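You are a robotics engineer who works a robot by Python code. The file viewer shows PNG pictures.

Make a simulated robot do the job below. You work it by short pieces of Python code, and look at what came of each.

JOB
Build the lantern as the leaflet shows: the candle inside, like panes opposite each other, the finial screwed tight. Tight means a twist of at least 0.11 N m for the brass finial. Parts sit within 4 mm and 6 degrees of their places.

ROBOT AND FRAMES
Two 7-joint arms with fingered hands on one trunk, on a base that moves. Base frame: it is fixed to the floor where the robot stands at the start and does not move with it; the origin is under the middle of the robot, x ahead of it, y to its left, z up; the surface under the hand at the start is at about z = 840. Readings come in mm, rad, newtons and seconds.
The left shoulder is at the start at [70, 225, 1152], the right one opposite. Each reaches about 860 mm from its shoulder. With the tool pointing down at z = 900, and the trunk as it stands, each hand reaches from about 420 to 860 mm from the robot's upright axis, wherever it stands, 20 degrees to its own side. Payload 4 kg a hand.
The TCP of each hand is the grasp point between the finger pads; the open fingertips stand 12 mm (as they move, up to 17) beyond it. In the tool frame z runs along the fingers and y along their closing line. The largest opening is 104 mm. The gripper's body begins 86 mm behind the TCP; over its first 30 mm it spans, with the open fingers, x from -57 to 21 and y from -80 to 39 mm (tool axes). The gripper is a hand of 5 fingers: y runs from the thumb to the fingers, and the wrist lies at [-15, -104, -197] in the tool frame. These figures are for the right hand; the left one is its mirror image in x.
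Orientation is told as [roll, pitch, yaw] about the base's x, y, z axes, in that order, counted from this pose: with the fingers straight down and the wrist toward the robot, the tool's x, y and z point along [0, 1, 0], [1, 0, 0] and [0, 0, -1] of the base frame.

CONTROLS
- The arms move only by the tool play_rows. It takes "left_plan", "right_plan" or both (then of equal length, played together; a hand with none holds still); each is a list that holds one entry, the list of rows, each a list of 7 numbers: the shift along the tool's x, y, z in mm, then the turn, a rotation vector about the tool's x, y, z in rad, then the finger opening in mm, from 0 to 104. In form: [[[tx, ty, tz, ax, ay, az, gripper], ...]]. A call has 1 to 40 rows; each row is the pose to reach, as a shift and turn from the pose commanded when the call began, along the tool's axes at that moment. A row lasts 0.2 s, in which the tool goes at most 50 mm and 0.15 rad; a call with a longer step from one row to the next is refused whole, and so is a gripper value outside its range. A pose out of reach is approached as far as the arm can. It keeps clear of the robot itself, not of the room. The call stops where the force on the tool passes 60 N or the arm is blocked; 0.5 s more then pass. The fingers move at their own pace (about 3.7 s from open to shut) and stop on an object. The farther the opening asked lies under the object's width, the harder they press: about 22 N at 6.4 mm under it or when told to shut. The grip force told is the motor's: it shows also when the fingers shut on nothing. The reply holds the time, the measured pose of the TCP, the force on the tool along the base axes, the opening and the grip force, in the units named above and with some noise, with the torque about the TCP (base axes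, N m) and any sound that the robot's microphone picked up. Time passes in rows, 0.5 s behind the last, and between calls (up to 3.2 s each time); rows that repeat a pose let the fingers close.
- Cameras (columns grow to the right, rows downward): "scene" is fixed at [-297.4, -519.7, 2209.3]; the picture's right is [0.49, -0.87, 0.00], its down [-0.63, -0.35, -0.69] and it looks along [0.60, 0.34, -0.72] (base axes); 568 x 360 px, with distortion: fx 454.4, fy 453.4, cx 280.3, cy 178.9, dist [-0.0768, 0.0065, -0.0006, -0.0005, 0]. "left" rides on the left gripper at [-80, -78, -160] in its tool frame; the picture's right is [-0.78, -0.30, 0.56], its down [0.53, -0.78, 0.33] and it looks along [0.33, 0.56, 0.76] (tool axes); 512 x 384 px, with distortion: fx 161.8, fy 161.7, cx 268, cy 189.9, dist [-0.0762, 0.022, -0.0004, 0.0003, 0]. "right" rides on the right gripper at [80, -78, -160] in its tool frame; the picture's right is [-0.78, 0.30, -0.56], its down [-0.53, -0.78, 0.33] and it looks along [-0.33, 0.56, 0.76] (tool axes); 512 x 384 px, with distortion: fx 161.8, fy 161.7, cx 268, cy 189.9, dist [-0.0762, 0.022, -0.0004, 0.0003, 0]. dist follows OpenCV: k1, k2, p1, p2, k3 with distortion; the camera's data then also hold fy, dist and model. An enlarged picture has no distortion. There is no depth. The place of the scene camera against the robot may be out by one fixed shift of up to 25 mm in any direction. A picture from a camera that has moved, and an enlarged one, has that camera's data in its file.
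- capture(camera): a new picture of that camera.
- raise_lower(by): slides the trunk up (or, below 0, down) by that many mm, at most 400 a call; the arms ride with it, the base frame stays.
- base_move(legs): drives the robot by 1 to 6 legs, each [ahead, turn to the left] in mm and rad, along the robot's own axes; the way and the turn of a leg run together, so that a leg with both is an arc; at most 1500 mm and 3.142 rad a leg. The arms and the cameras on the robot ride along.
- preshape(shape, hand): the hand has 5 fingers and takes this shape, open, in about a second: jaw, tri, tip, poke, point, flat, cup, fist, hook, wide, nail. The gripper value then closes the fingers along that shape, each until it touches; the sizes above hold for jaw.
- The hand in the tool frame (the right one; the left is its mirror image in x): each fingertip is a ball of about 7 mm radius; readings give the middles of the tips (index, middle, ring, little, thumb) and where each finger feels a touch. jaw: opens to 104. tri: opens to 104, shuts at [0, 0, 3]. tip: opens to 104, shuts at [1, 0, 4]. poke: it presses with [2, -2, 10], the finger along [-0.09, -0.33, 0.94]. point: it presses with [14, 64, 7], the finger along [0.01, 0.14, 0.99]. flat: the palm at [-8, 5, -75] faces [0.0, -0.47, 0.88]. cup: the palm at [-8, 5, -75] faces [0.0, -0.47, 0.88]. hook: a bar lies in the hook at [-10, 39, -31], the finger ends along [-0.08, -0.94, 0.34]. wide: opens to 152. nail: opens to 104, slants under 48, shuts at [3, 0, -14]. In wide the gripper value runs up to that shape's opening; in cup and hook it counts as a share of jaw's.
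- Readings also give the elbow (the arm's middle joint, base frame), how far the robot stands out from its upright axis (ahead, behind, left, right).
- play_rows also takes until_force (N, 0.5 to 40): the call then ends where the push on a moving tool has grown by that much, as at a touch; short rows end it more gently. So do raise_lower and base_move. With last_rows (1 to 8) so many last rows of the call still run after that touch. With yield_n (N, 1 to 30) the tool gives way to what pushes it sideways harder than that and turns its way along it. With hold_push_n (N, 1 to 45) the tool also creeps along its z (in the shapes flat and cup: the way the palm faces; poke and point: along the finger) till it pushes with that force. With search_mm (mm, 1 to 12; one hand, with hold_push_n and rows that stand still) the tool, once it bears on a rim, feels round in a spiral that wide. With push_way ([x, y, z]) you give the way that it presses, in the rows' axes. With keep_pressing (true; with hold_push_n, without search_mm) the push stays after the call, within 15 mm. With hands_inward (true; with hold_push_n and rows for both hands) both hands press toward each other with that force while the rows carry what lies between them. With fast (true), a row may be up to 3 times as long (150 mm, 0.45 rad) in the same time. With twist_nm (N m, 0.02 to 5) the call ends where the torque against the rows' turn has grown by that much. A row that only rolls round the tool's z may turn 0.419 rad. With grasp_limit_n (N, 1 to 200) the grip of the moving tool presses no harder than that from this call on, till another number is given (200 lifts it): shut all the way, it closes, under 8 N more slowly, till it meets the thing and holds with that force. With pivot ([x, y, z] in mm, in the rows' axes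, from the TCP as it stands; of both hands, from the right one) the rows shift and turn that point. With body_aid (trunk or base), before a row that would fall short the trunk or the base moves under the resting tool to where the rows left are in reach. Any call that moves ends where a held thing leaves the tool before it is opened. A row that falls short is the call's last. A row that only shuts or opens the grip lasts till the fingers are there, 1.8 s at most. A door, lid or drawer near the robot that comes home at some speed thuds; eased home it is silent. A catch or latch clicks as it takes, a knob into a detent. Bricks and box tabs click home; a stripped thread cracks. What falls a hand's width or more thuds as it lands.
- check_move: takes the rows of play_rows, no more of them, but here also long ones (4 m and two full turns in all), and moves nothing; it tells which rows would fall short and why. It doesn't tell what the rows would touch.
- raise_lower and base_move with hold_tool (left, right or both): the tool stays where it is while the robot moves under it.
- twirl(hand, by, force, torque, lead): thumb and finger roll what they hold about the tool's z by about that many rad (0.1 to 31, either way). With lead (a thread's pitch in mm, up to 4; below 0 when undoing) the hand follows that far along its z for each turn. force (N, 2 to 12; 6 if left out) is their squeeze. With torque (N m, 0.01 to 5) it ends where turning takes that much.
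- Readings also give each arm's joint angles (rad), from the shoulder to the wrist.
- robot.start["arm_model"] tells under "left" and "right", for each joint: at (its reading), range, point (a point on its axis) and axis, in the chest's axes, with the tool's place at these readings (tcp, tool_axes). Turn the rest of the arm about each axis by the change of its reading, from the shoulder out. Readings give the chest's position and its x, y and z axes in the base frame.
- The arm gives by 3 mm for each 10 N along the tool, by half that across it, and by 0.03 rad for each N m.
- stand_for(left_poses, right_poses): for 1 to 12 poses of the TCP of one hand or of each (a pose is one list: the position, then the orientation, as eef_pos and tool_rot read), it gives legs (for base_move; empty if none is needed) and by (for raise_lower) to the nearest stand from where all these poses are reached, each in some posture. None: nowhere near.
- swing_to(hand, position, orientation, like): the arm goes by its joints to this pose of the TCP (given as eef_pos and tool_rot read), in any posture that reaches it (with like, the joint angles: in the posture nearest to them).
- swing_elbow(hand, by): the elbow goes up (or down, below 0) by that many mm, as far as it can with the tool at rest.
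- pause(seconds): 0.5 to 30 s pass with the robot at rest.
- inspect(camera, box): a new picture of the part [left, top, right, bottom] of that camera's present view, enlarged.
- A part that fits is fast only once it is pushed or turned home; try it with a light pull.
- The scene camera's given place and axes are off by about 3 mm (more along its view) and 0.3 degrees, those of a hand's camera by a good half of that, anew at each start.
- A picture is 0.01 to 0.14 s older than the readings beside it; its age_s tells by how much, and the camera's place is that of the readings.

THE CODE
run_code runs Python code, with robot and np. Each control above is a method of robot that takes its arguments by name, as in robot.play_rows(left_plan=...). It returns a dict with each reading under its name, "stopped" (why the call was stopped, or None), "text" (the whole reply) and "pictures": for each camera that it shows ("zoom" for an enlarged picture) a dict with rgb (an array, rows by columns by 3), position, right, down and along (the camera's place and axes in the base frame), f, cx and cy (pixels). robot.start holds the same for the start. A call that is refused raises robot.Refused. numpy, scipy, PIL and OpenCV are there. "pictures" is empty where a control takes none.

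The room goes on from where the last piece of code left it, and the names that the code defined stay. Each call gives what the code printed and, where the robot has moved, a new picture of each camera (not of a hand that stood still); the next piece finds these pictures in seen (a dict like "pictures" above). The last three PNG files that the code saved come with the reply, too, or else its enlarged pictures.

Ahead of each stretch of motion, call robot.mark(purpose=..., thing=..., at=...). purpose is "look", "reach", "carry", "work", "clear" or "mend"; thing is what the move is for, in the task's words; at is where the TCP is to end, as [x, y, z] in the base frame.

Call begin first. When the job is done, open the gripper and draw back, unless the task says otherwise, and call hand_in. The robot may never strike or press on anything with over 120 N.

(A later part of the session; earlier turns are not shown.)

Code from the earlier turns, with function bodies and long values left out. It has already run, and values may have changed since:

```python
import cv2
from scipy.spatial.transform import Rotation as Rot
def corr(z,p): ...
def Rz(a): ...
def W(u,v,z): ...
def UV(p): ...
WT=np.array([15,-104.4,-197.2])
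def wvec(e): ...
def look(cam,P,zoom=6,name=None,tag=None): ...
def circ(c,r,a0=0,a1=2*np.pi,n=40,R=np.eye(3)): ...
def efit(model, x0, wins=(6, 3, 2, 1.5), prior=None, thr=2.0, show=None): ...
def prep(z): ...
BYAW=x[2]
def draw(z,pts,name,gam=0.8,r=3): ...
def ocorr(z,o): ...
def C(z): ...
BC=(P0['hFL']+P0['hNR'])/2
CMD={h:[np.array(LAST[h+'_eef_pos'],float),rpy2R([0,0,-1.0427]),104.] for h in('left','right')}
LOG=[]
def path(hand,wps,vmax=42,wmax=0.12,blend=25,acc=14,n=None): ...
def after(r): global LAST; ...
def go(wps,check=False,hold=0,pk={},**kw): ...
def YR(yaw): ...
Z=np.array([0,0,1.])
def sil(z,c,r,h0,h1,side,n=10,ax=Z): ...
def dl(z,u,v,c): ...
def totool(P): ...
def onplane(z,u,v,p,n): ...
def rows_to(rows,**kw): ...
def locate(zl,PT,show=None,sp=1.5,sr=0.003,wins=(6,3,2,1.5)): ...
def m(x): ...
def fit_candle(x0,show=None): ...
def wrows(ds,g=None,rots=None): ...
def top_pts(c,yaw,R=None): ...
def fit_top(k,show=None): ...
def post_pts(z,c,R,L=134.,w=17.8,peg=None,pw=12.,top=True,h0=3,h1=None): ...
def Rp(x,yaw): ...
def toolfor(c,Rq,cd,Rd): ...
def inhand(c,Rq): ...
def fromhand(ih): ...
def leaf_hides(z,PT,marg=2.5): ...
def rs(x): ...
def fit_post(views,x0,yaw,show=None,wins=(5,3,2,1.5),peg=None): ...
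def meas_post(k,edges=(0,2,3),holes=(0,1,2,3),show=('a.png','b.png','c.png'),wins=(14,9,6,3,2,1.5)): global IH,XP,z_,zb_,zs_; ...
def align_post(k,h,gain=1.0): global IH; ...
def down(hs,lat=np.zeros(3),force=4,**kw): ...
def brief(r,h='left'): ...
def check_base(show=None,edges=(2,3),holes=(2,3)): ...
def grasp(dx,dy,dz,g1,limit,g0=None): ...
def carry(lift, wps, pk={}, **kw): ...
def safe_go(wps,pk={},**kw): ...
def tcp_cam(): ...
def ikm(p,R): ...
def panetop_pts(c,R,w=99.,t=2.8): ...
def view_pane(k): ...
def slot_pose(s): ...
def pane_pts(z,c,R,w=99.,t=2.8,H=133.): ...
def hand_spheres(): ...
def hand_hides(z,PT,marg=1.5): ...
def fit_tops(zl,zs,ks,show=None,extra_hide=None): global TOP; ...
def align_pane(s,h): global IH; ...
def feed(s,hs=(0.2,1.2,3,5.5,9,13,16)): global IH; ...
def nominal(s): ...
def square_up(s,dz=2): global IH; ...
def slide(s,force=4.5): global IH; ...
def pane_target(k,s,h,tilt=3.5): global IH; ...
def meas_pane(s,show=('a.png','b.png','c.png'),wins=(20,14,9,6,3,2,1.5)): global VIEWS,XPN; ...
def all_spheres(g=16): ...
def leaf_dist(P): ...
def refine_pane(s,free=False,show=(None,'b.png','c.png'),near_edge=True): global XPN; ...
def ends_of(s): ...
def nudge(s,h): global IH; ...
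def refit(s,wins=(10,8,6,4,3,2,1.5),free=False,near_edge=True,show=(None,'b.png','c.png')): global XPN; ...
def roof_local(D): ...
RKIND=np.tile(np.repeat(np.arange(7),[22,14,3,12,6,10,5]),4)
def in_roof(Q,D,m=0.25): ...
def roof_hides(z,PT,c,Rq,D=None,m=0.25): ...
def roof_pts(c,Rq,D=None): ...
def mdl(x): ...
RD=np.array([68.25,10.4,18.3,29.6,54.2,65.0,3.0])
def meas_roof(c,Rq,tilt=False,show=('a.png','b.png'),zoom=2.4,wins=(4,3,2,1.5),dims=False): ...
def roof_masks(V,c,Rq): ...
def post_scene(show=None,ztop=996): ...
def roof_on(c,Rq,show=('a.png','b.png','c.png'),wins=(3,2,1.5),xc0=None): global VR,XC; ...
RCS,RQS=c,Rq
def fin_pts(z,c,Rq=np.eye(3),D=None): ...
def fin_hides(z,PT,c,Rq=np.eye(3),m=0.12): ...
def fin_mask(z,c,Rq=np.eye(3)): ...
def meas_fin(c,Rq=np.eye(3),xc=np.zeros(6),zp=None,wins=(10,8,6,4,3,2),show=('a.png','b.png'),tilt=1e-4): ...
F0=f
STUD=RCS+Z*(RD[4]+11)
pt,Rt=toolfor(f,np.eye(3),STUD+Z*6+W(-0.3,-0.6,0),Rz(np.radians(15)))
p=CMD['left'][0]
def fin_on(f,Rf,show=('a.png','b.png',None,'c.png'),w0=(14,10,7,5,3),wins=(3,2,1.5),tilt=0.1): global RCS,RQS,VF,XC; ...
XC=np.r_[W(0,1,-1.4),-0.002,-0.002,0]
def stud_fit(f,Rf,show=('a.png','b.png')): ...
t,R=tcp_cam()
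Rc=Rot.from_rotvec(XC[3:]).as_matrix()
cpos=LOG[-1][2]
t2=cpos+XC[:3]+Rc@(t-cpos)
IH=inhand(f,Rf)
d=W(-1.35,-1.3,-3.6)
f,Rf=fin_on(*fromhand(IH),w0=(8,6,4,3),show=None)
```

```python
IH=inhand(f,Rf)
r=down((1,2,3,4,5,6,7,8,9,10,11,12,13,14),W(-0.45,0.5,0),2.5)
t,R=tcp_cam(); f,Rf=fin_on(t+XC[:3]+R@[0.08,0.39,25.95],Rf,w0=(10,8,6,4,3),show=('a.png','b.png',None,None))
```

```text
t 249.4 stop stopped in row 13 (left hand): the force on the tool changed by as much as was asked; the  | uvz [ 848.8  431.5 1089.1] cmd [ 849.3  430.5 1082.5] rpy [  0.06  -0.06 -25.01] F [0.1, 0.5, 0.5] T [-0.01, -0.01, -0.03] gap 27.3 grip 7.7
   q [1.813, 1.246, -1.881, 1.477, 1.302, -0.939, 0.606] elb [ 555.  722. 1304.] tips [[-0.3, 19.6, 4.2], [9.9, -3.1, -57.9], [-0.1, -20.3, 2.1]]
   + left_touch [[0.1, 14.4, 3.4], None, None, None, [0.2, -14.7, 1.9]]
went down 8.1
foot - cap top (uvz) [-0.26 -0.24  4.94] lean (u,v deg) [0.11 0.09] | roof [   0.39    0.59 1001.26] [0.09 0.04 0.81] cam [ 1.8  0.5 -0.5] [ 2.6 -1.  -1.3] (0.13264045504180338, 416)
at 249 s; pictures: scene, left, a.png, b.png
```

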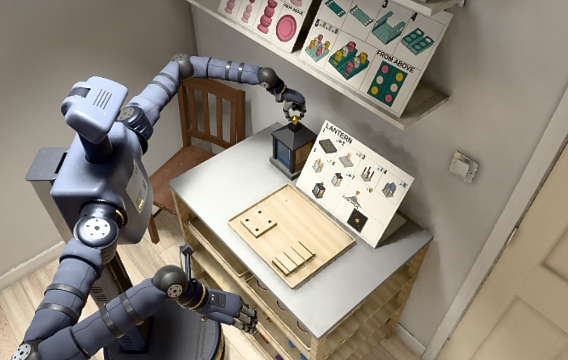

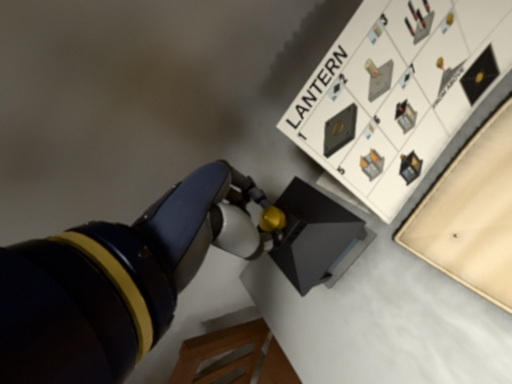

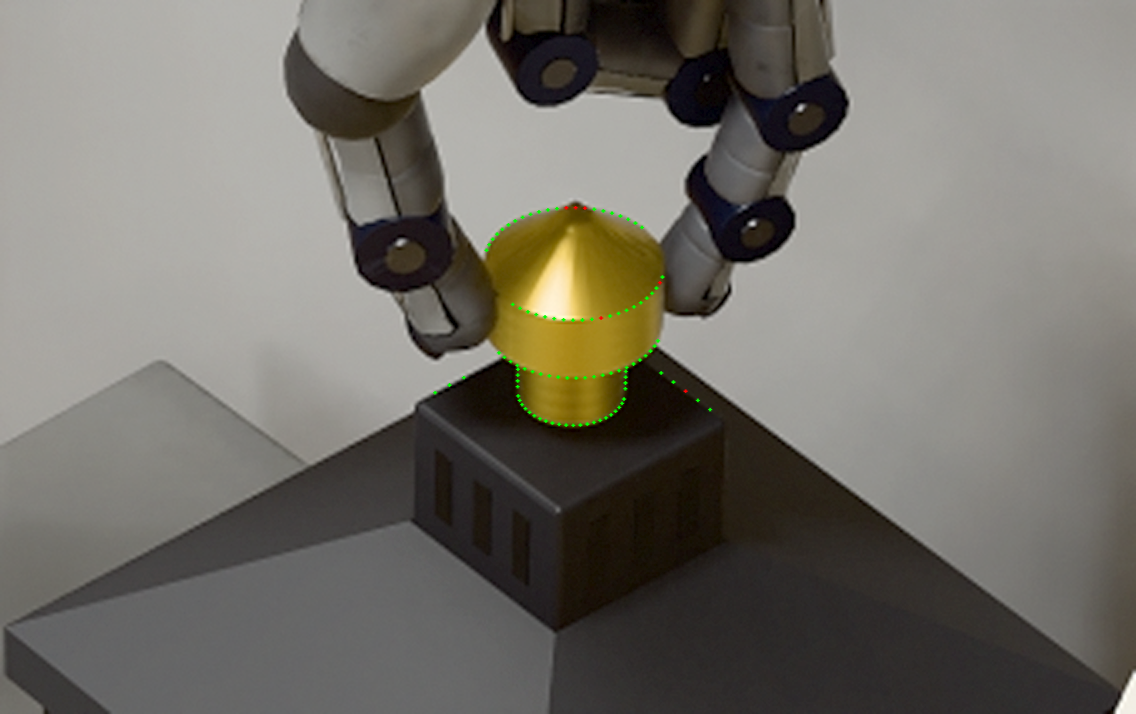

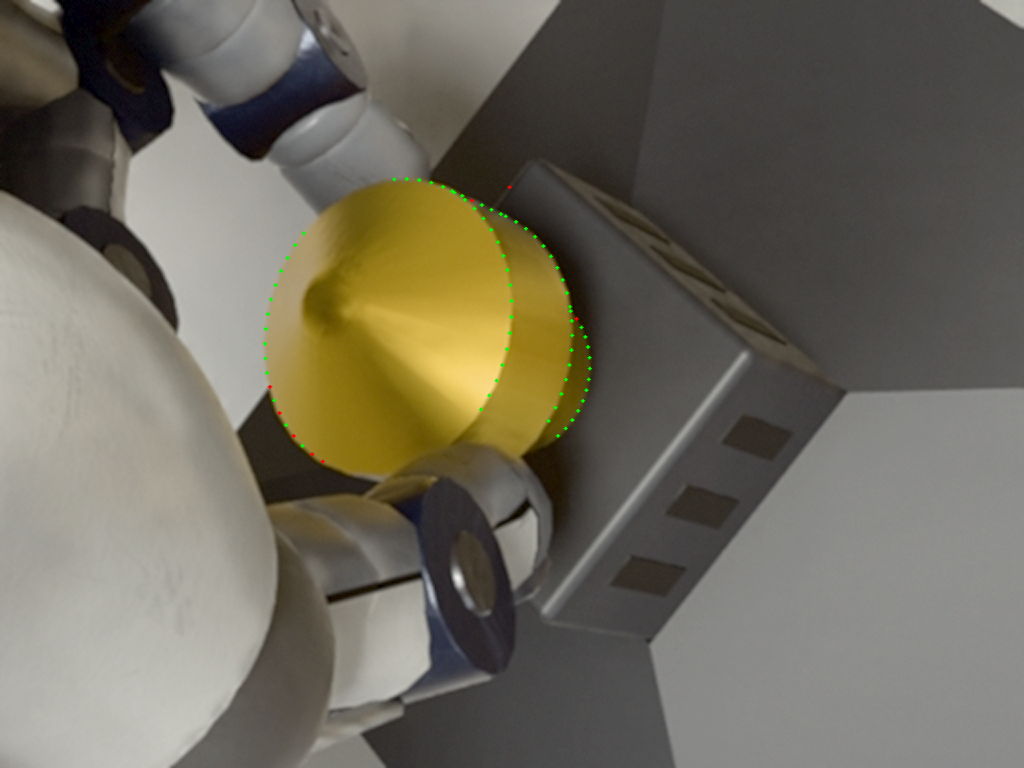

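```python
robot.mark(purpose="work",thing="finial",at=(CMD['left'][0]-Z*3.7).tolist())
r=robot.twirl(hand='left',by=6.28,force=6,torque=0.16,lead=1.5); after(r)
print(r['text'][:900])
f,Rf=fin_on(f-Z*1,Rf,w0=(10,8,6,4,3),show=('a.png','b.png',None,None)); check_base(None,holes=())
```

```text
t 269.9 stop - | uvz [ 849.6  431.5 1085.4] cmd [ 849.3  430.5 1089.1] rpy [  0.06  -0.06 -25.01] F [-1.0, 0.2, 0.0] T [0.03, 0.03, 0.02] gap 33.5 grip 0.1
   q [1.812, 1.248, -1.881, 1.477, 1.3, -0.935, 0.606] elb [ 555.  722. 1304.] tips [[-1.4, 24.0, 5.3], [9.0, -3.2, -51.2], [1.4, -24.7, 2.2]]
   + fingers rolled 6.266
   + strokes 10
clock: 269.9
left_eef_pos: [945.2, 121.1, 1085.4]
left_tool_rot: [0.001, -0.001, -0.779]
left_contact_force: [-1.0, 0.2, 0.0]
left_torque: [0.03, 0.03, 0.02]
left_finger_gap: 33.5
left_grip_force: 0.1
left_shape: tip
left_fingertips: [[-1.4, 24.0, 5.3], [9.0, -3.2, -51.2], [24.4, -5.1, -60.1], [36.3, -6.2, -66.0], [1.4, -24.7, 2.2]]
left_joint angles: [1.812, 1.248, -1.881, 1.477, 1.3, -0.935, 0.606]
left_elbow: [765.6, 493.3, 1304.1]
right_eef_pos: [83.0, -155.5, 1169.7]
right_tool_rot: [0.002, -0.001, -1.042]
right_contact_force: [-0.5, 0.2, 0.7]
right_torque: [-0.02, 0.0, 0.0]
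right_finger_gap: 103.5
right_grip_force: 0.0
right_shape: jaw
right_fingertips: [[5.9, 57.2, 3.2], [-11.3, 59.5, 4.3], [-27.8, 59.4, 0.6], [-42.9, 56.6, -18.4], [0.1, -59.3, 1.4]]
right_joint angles: [1.204, 1.738, -0.918, 2.286, 1.445, -1.213, 0.625]
right_elbow: [-247.4, 79.5, 1305.3]
trunk travel left (down,
foot - cap top (uvz) [-0.46 -0.39  3.74] lean (u,v deg) [ 0.13 -0.03] | roof [   0.83    1.45 1001.25] [0.11 0.02 0.09] cam [ 0.1  0.1 -1. ] [ 3.6 -0.4 -1.3] (0.12253196626918861, 469)
base shift [-0.4   0.13  0.  ] 0.09 (0.059593443536729754, 45)
at 270 s; pictures: scene, left, a.png, b.png
```

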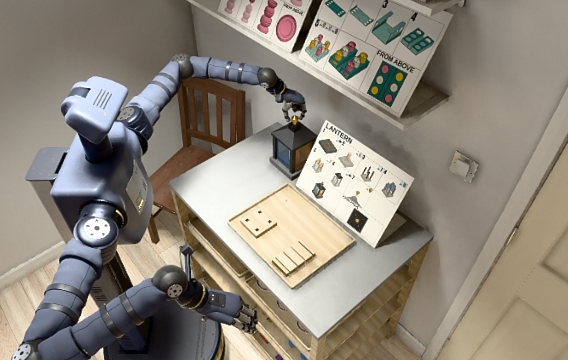

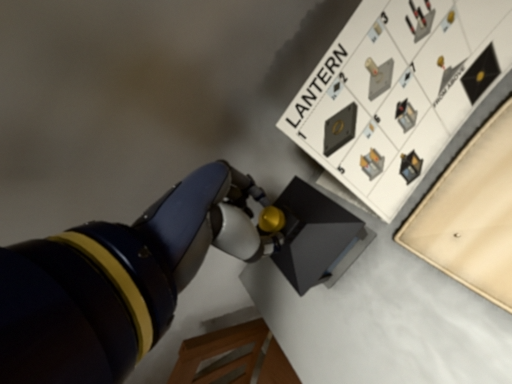

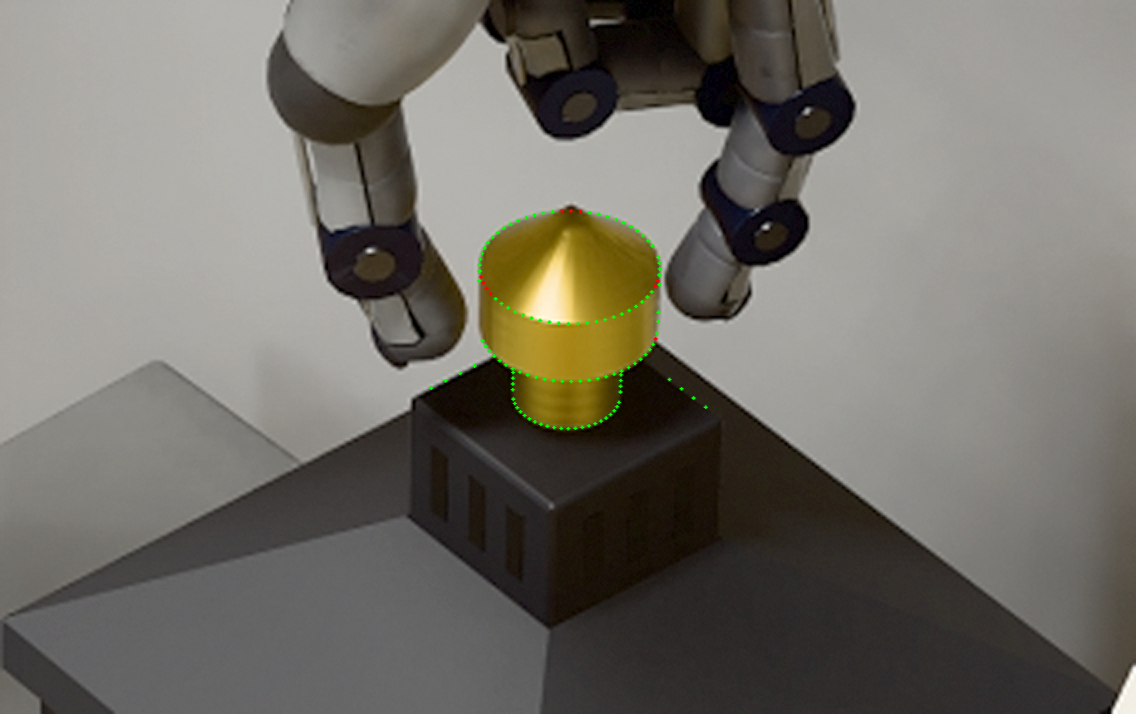

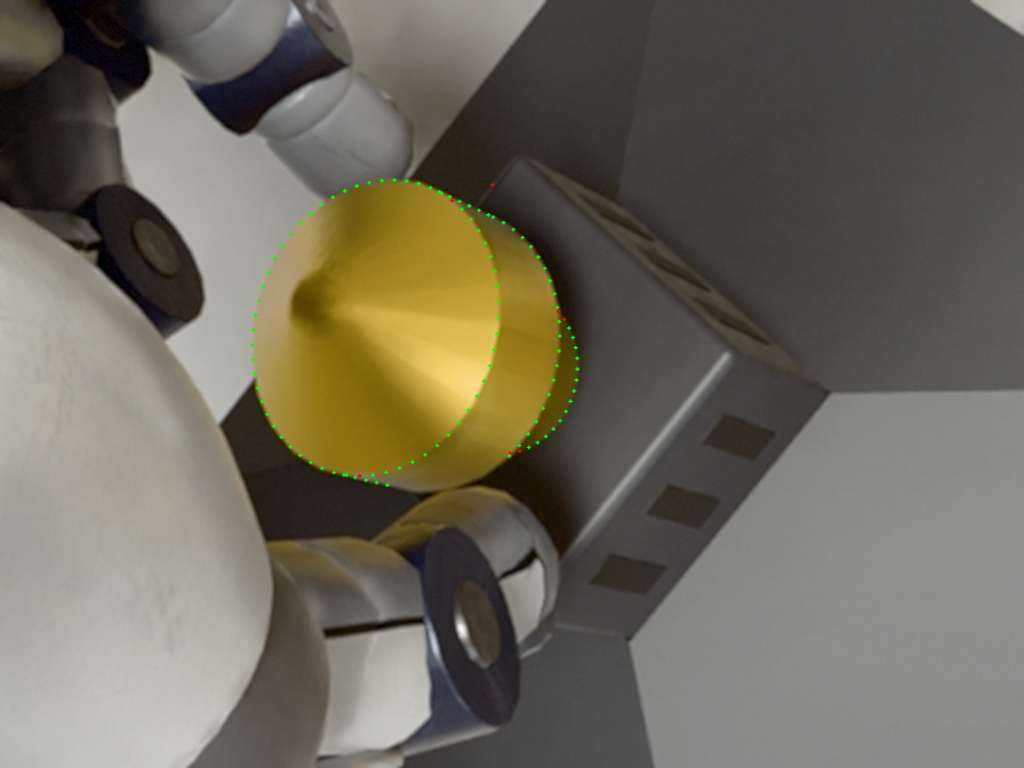

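```python
r=robot.twirl(hand='left',by=17,force=6,torque=0.16,lead=1.3); after(r)
print(r['stopped']); print(r['text'][900:])
f,Rf=fin_on(f-Z*2.2,Rf,w0=(10,8,6,4,3),show=('a.png','b.png',None,None)); check_base(['c.png'],holes=())
```

```text
t 334.7 stop the twist at the wrist rose to the torque asked for | uvz [ 850.1  430.8 1085.3] cmd [ 849.3  430.5 1089.1] rpy [  0.06  -0.17 -25.18] F [-0.1, 0.3, -0.8] T [0.0, 0.0, 0.01] gap 45.9 grip 0.1
   q [1.782, 1.251, -1.85, 1.477, 1.293, -0.935, 0.602] elb [ 554.  721. 1304.] tips [[0.2, 30.5, 3.8], [8.8, -4.4, -47.2], [-0.2, -31.4, 3.1]]
   + fingers rolled 16.947
   + strokes 26
the twist at the wrist rose to the torque asked for
 up): [-777.0, 163.0]
robot x, y, heading: [207.0, 390.4, -1.044]
stands out: [655.0, 270.0, 595.0, 624.0]
chest position: [210.3, 389.6, 1281.9]
chest axes: [[0.5048, -0.8632, -0.0001], [0.8632, 0.5048, 0.0], [0.0001, -0.0001, 1.0]]
fingers rolled: 16.947
strokes: 26
stopped: the twist at the wrist rose to the torque asked for
foot - cap top (uvz) [-0.52 -0.44  1.11] lean (u,v deg) [-0.03 -0.15] | roof [  -0.46   -0.37 1001.26] [ 0.13 -0.   -1.62] cam [ 0.5  0.3 -2. ] [ 3.  -1.4 -0.8] (0.1350924060205406, 486)
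base shift [-0.43  0.08  0.  ] 0.04 (0.0525074336526674, 47)
at 335 s; pictures: scene, left, a.png, b.png, c.png
```

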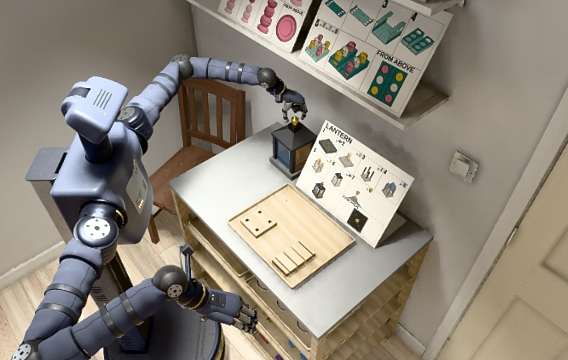

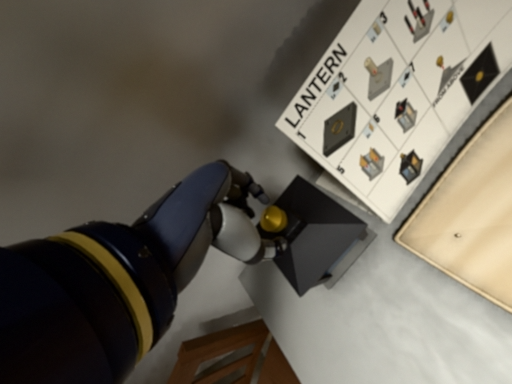

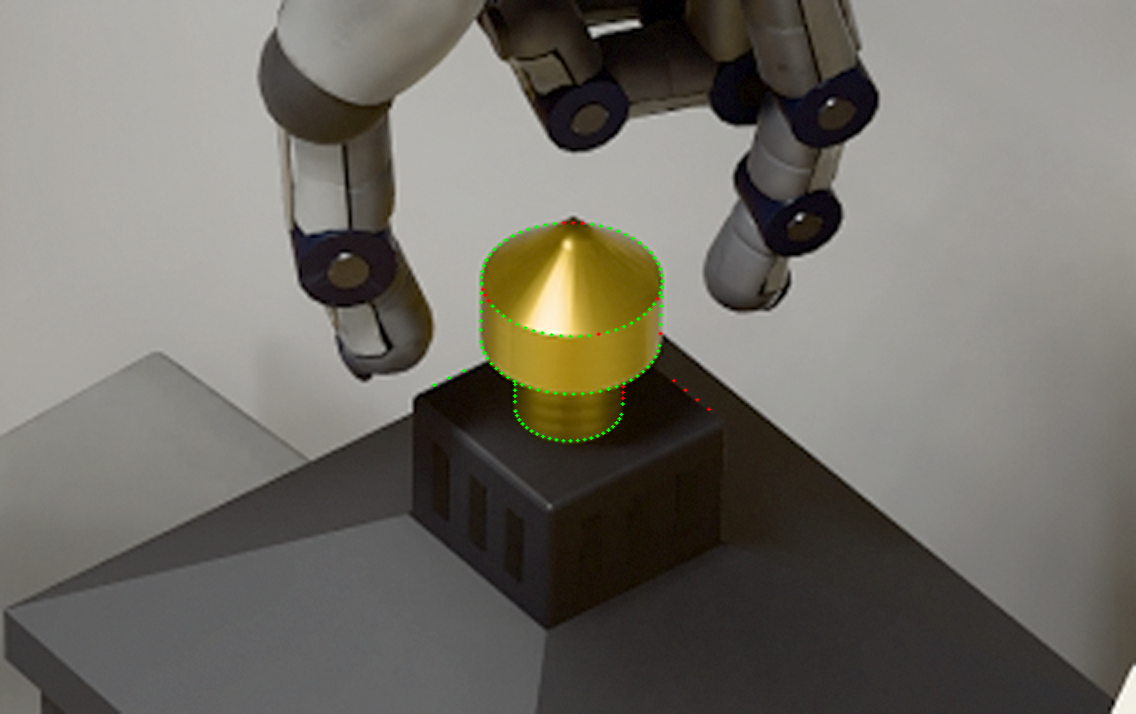

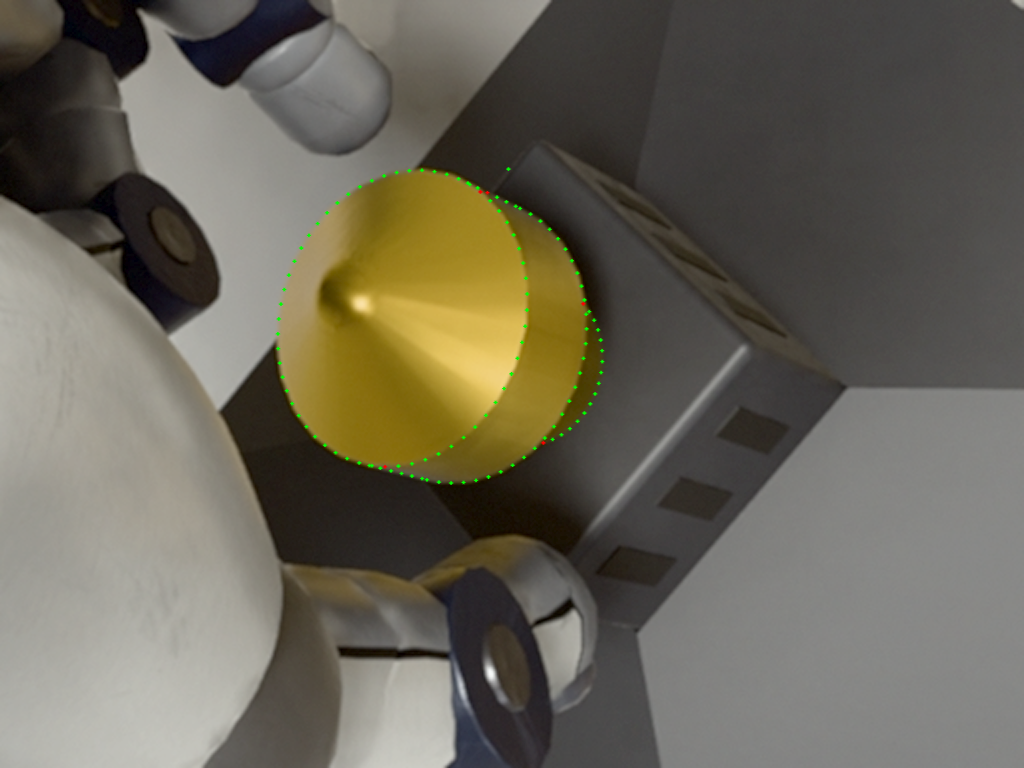

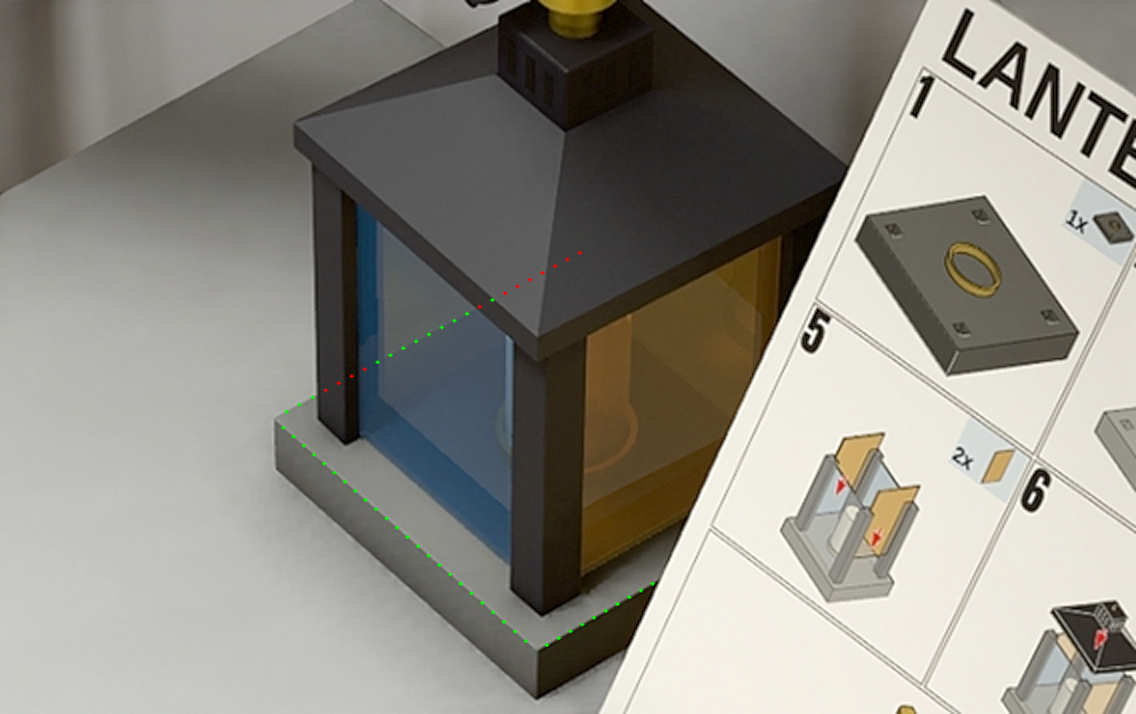

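```python
CMD['left'][0][2]=1085.5; CMD['left'][2]=46
p,R,_=CMD['left']; pe=W(680,490,1135)
robot.mark(purpose="clear",thing="finial",at=pe.tolist())
r=safe_go([(p+Z*48,None,56),(pe,YR(-40),90)],pk=dict(blend=22,acc=9))
zs=C(prep(look('scene',BC+Z*105,4.6))); draw(zs,None,'a.png',0.65)
zl=C(prep(look('left',BC+Z*105,2.6))); draw(zl,None,'b.png',0.65)
zs=C(prep(look('scene',RCS+Z*25,6))); PR=roof_pts(RCS,RQS); m=~roof_hides(zs,PR,RCS,RQS)&~leaf_hides(zs,PR,4)&~fin_hides(zs,PR,f,Rf,-2.5)&(RKIND<4); mf=fin_mask(zs,f,Rf)
RR=lambda x:Rot.from_rotvec(x[2:5]).as_matrix()@RQS
x,sd,q=efit(lambda x:[(zs,np.vstack([roof_pts(np.r_[x[:2],RCS[2]],RR(x))[m],fin_pts(zs,np.r_[x[:2],RCS[2]]+RR(x)@[0,0,x[5]],RR(x))[mf]]))],np.r_[RCS[:2],0,0,0,55.8],wins=(4,3,2,1.5),show=['c.png'])
print('roof',UV(np.r_[x[:2]-BC[:2],0]).round(2),np.degrees(Rot.from_matrix(Rz(-BYAW)@RR(x)).as_rotvec()).round(2),'finial foot over cap',(x[5]-55.87).round(2),q); check_base(None,holes=())
```

```text
t 337.3 stop - | uvz [ 680.6  491.2 1132. ] cmd [ 680.  490. 1135.] rpy [  0.46  -0.29 -39.91] F [-0.7, 0.4, 0.6] T [0.01, -0.01, 0.01] gap 91.2 grip 0.1
   q [1.984, 1.726, -1.777, 2.131, 1.347, -1.185, 0.445] elb [ 459.  833. 1267.] tips [[0.8, 51.7, 4.3], [8.8, -4.4, -47.2], [0.3, -53.6, 2.7]]
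roof [-0.37 -0.34  0.  ] [ 0.1  -0.06 -1.65] finial foot over cap -0.42 (0.07004064151645133, 247)
base shift [-0.45  0.1   0.  ] 0.08 (0.06130702533253324, 42)
at 337 s; pictures: scene, left, a.png, b.png, c.png
```

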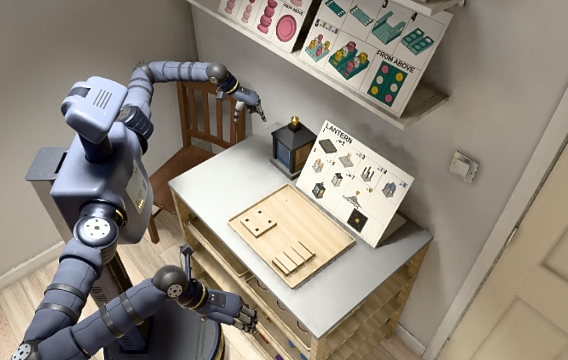

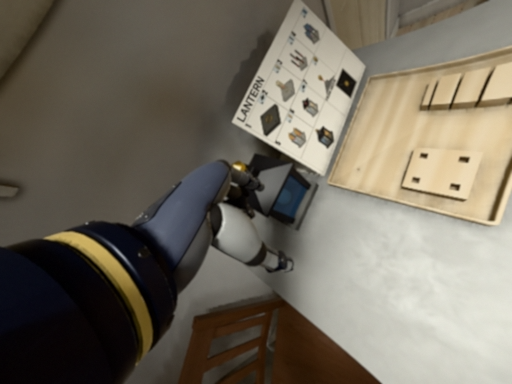

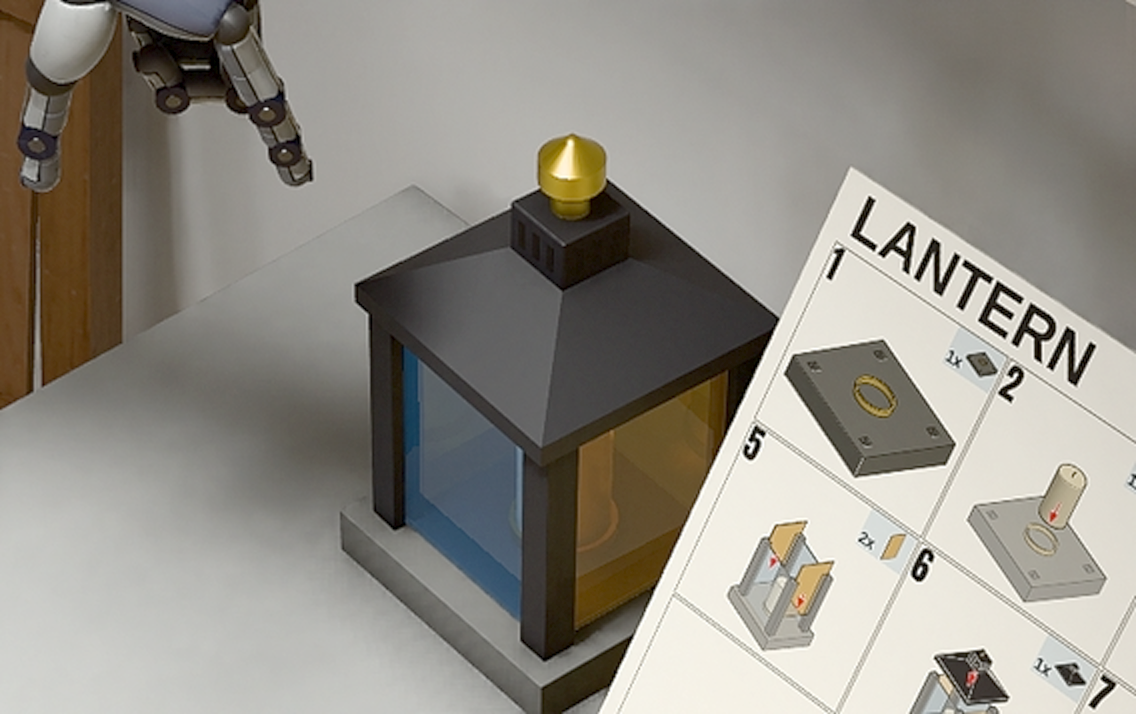

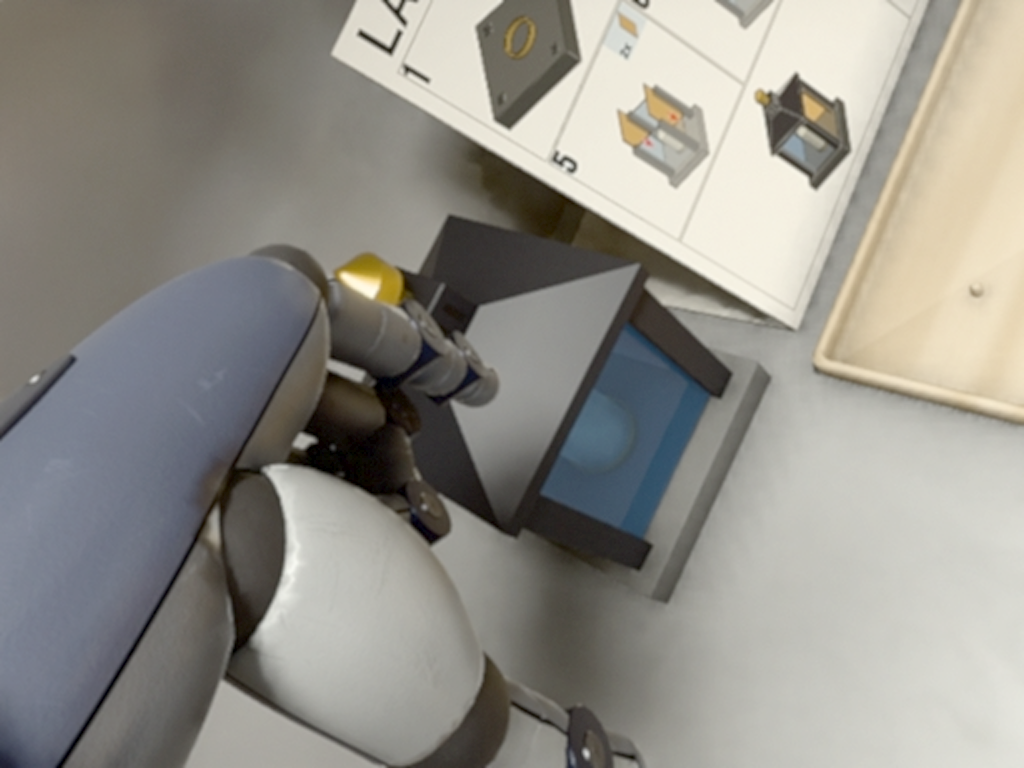

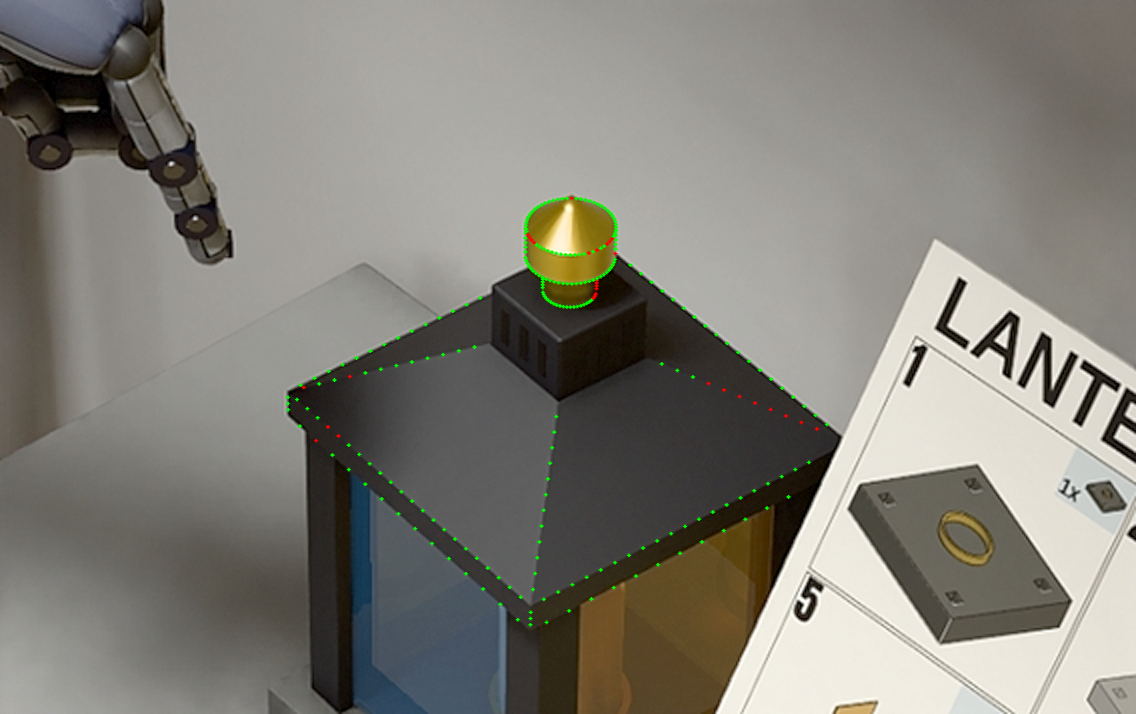

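```python
a=np.asarray(robot.start['pictures']['scene']['rgb'],np.uint8); b=np.asarray(robot.capture(camera='scene')['pictures']['scene']['rgb'],np.uint8)
d=np.clip(np.abs(a.astype(int)-b)*3,0,255).astype(np.uint8)
cv2.imwrite('a.png',cv2.resize(np.vstack([np.hstack([a,b]),np.hstack([d,(a//2+b//2)])])[...,::-1].copy(),None,fx=1.3,fy=1.3))
zl=C(prep(look('left',F0,8))); draw(zl,circ(F0,9,n=16),'b.png',0.9,1.5)
```

```text
at 337 s; pictures: a.png, b.png
```

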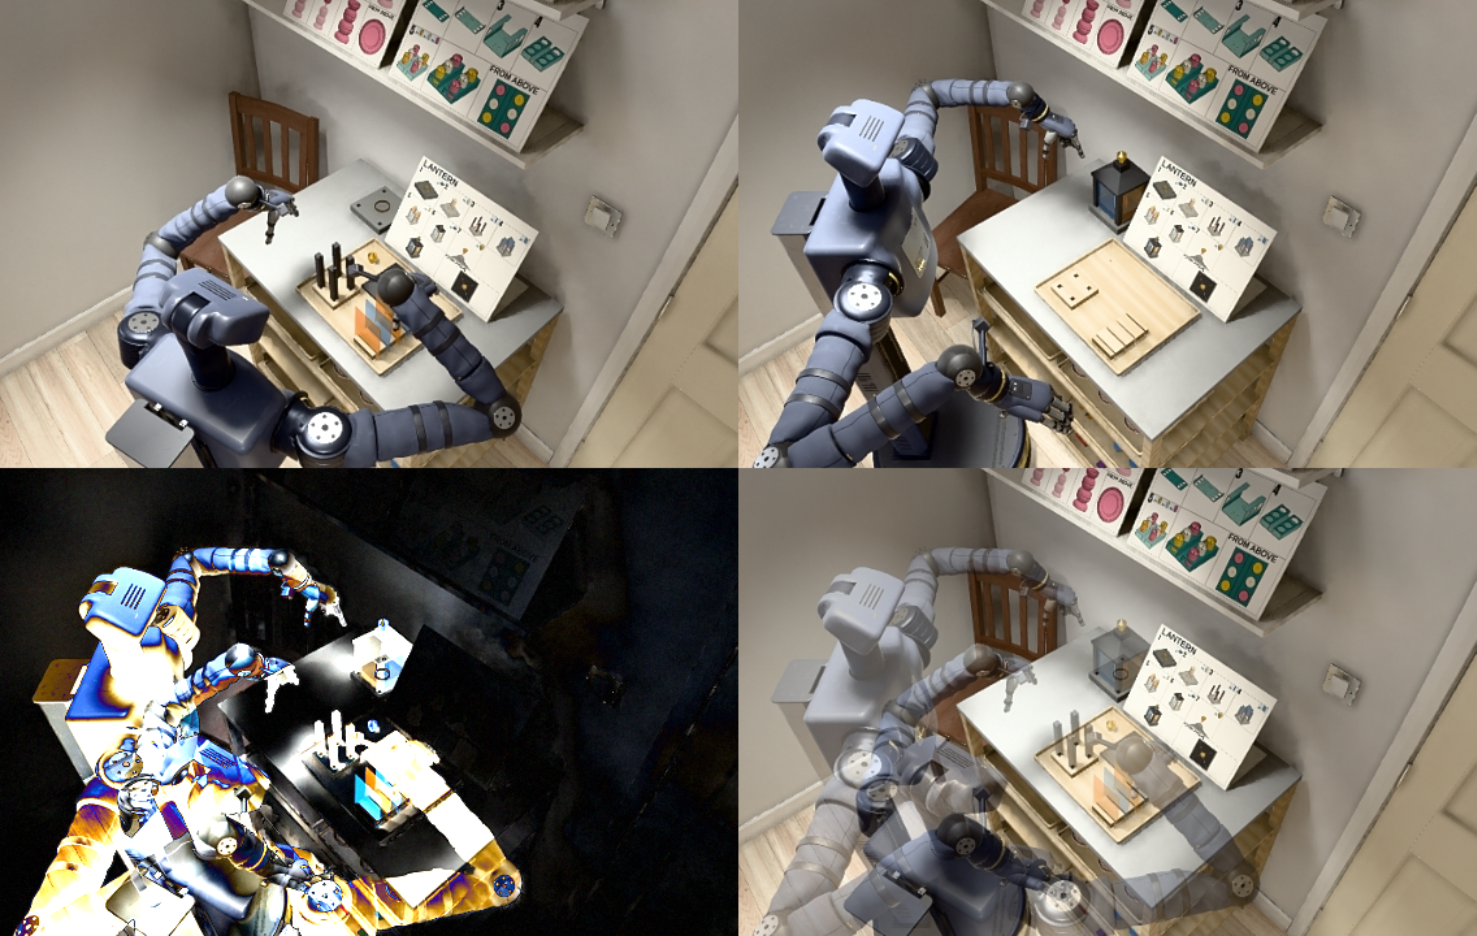

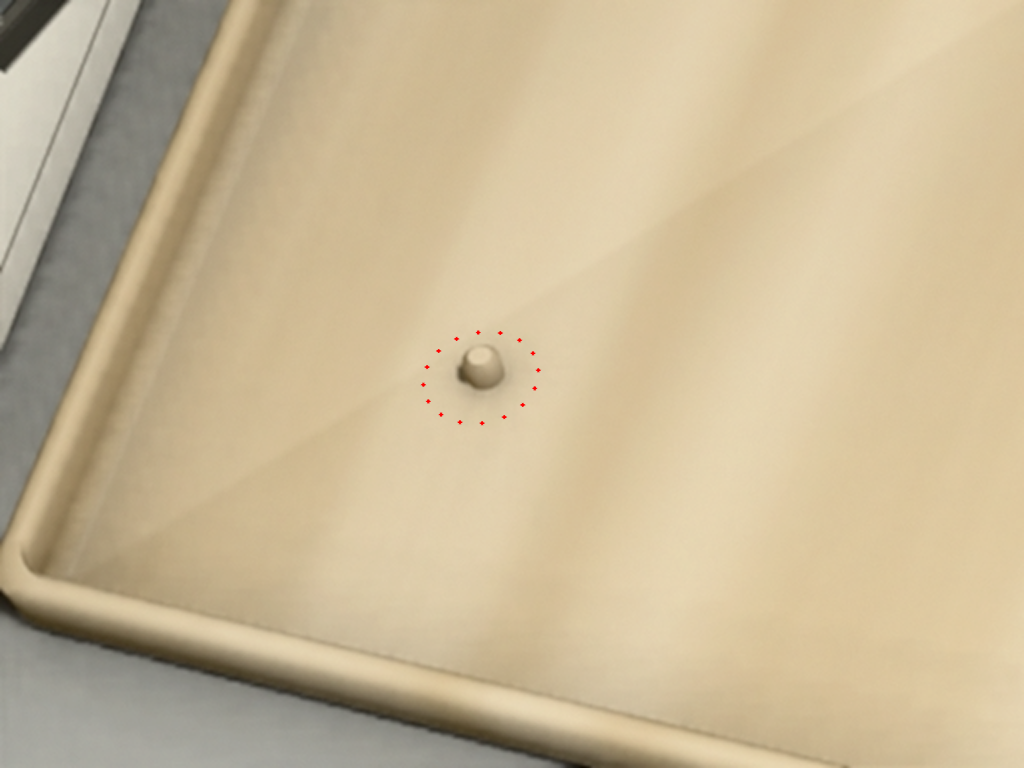

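Request:
hand_in()

```text
Handed in.
```

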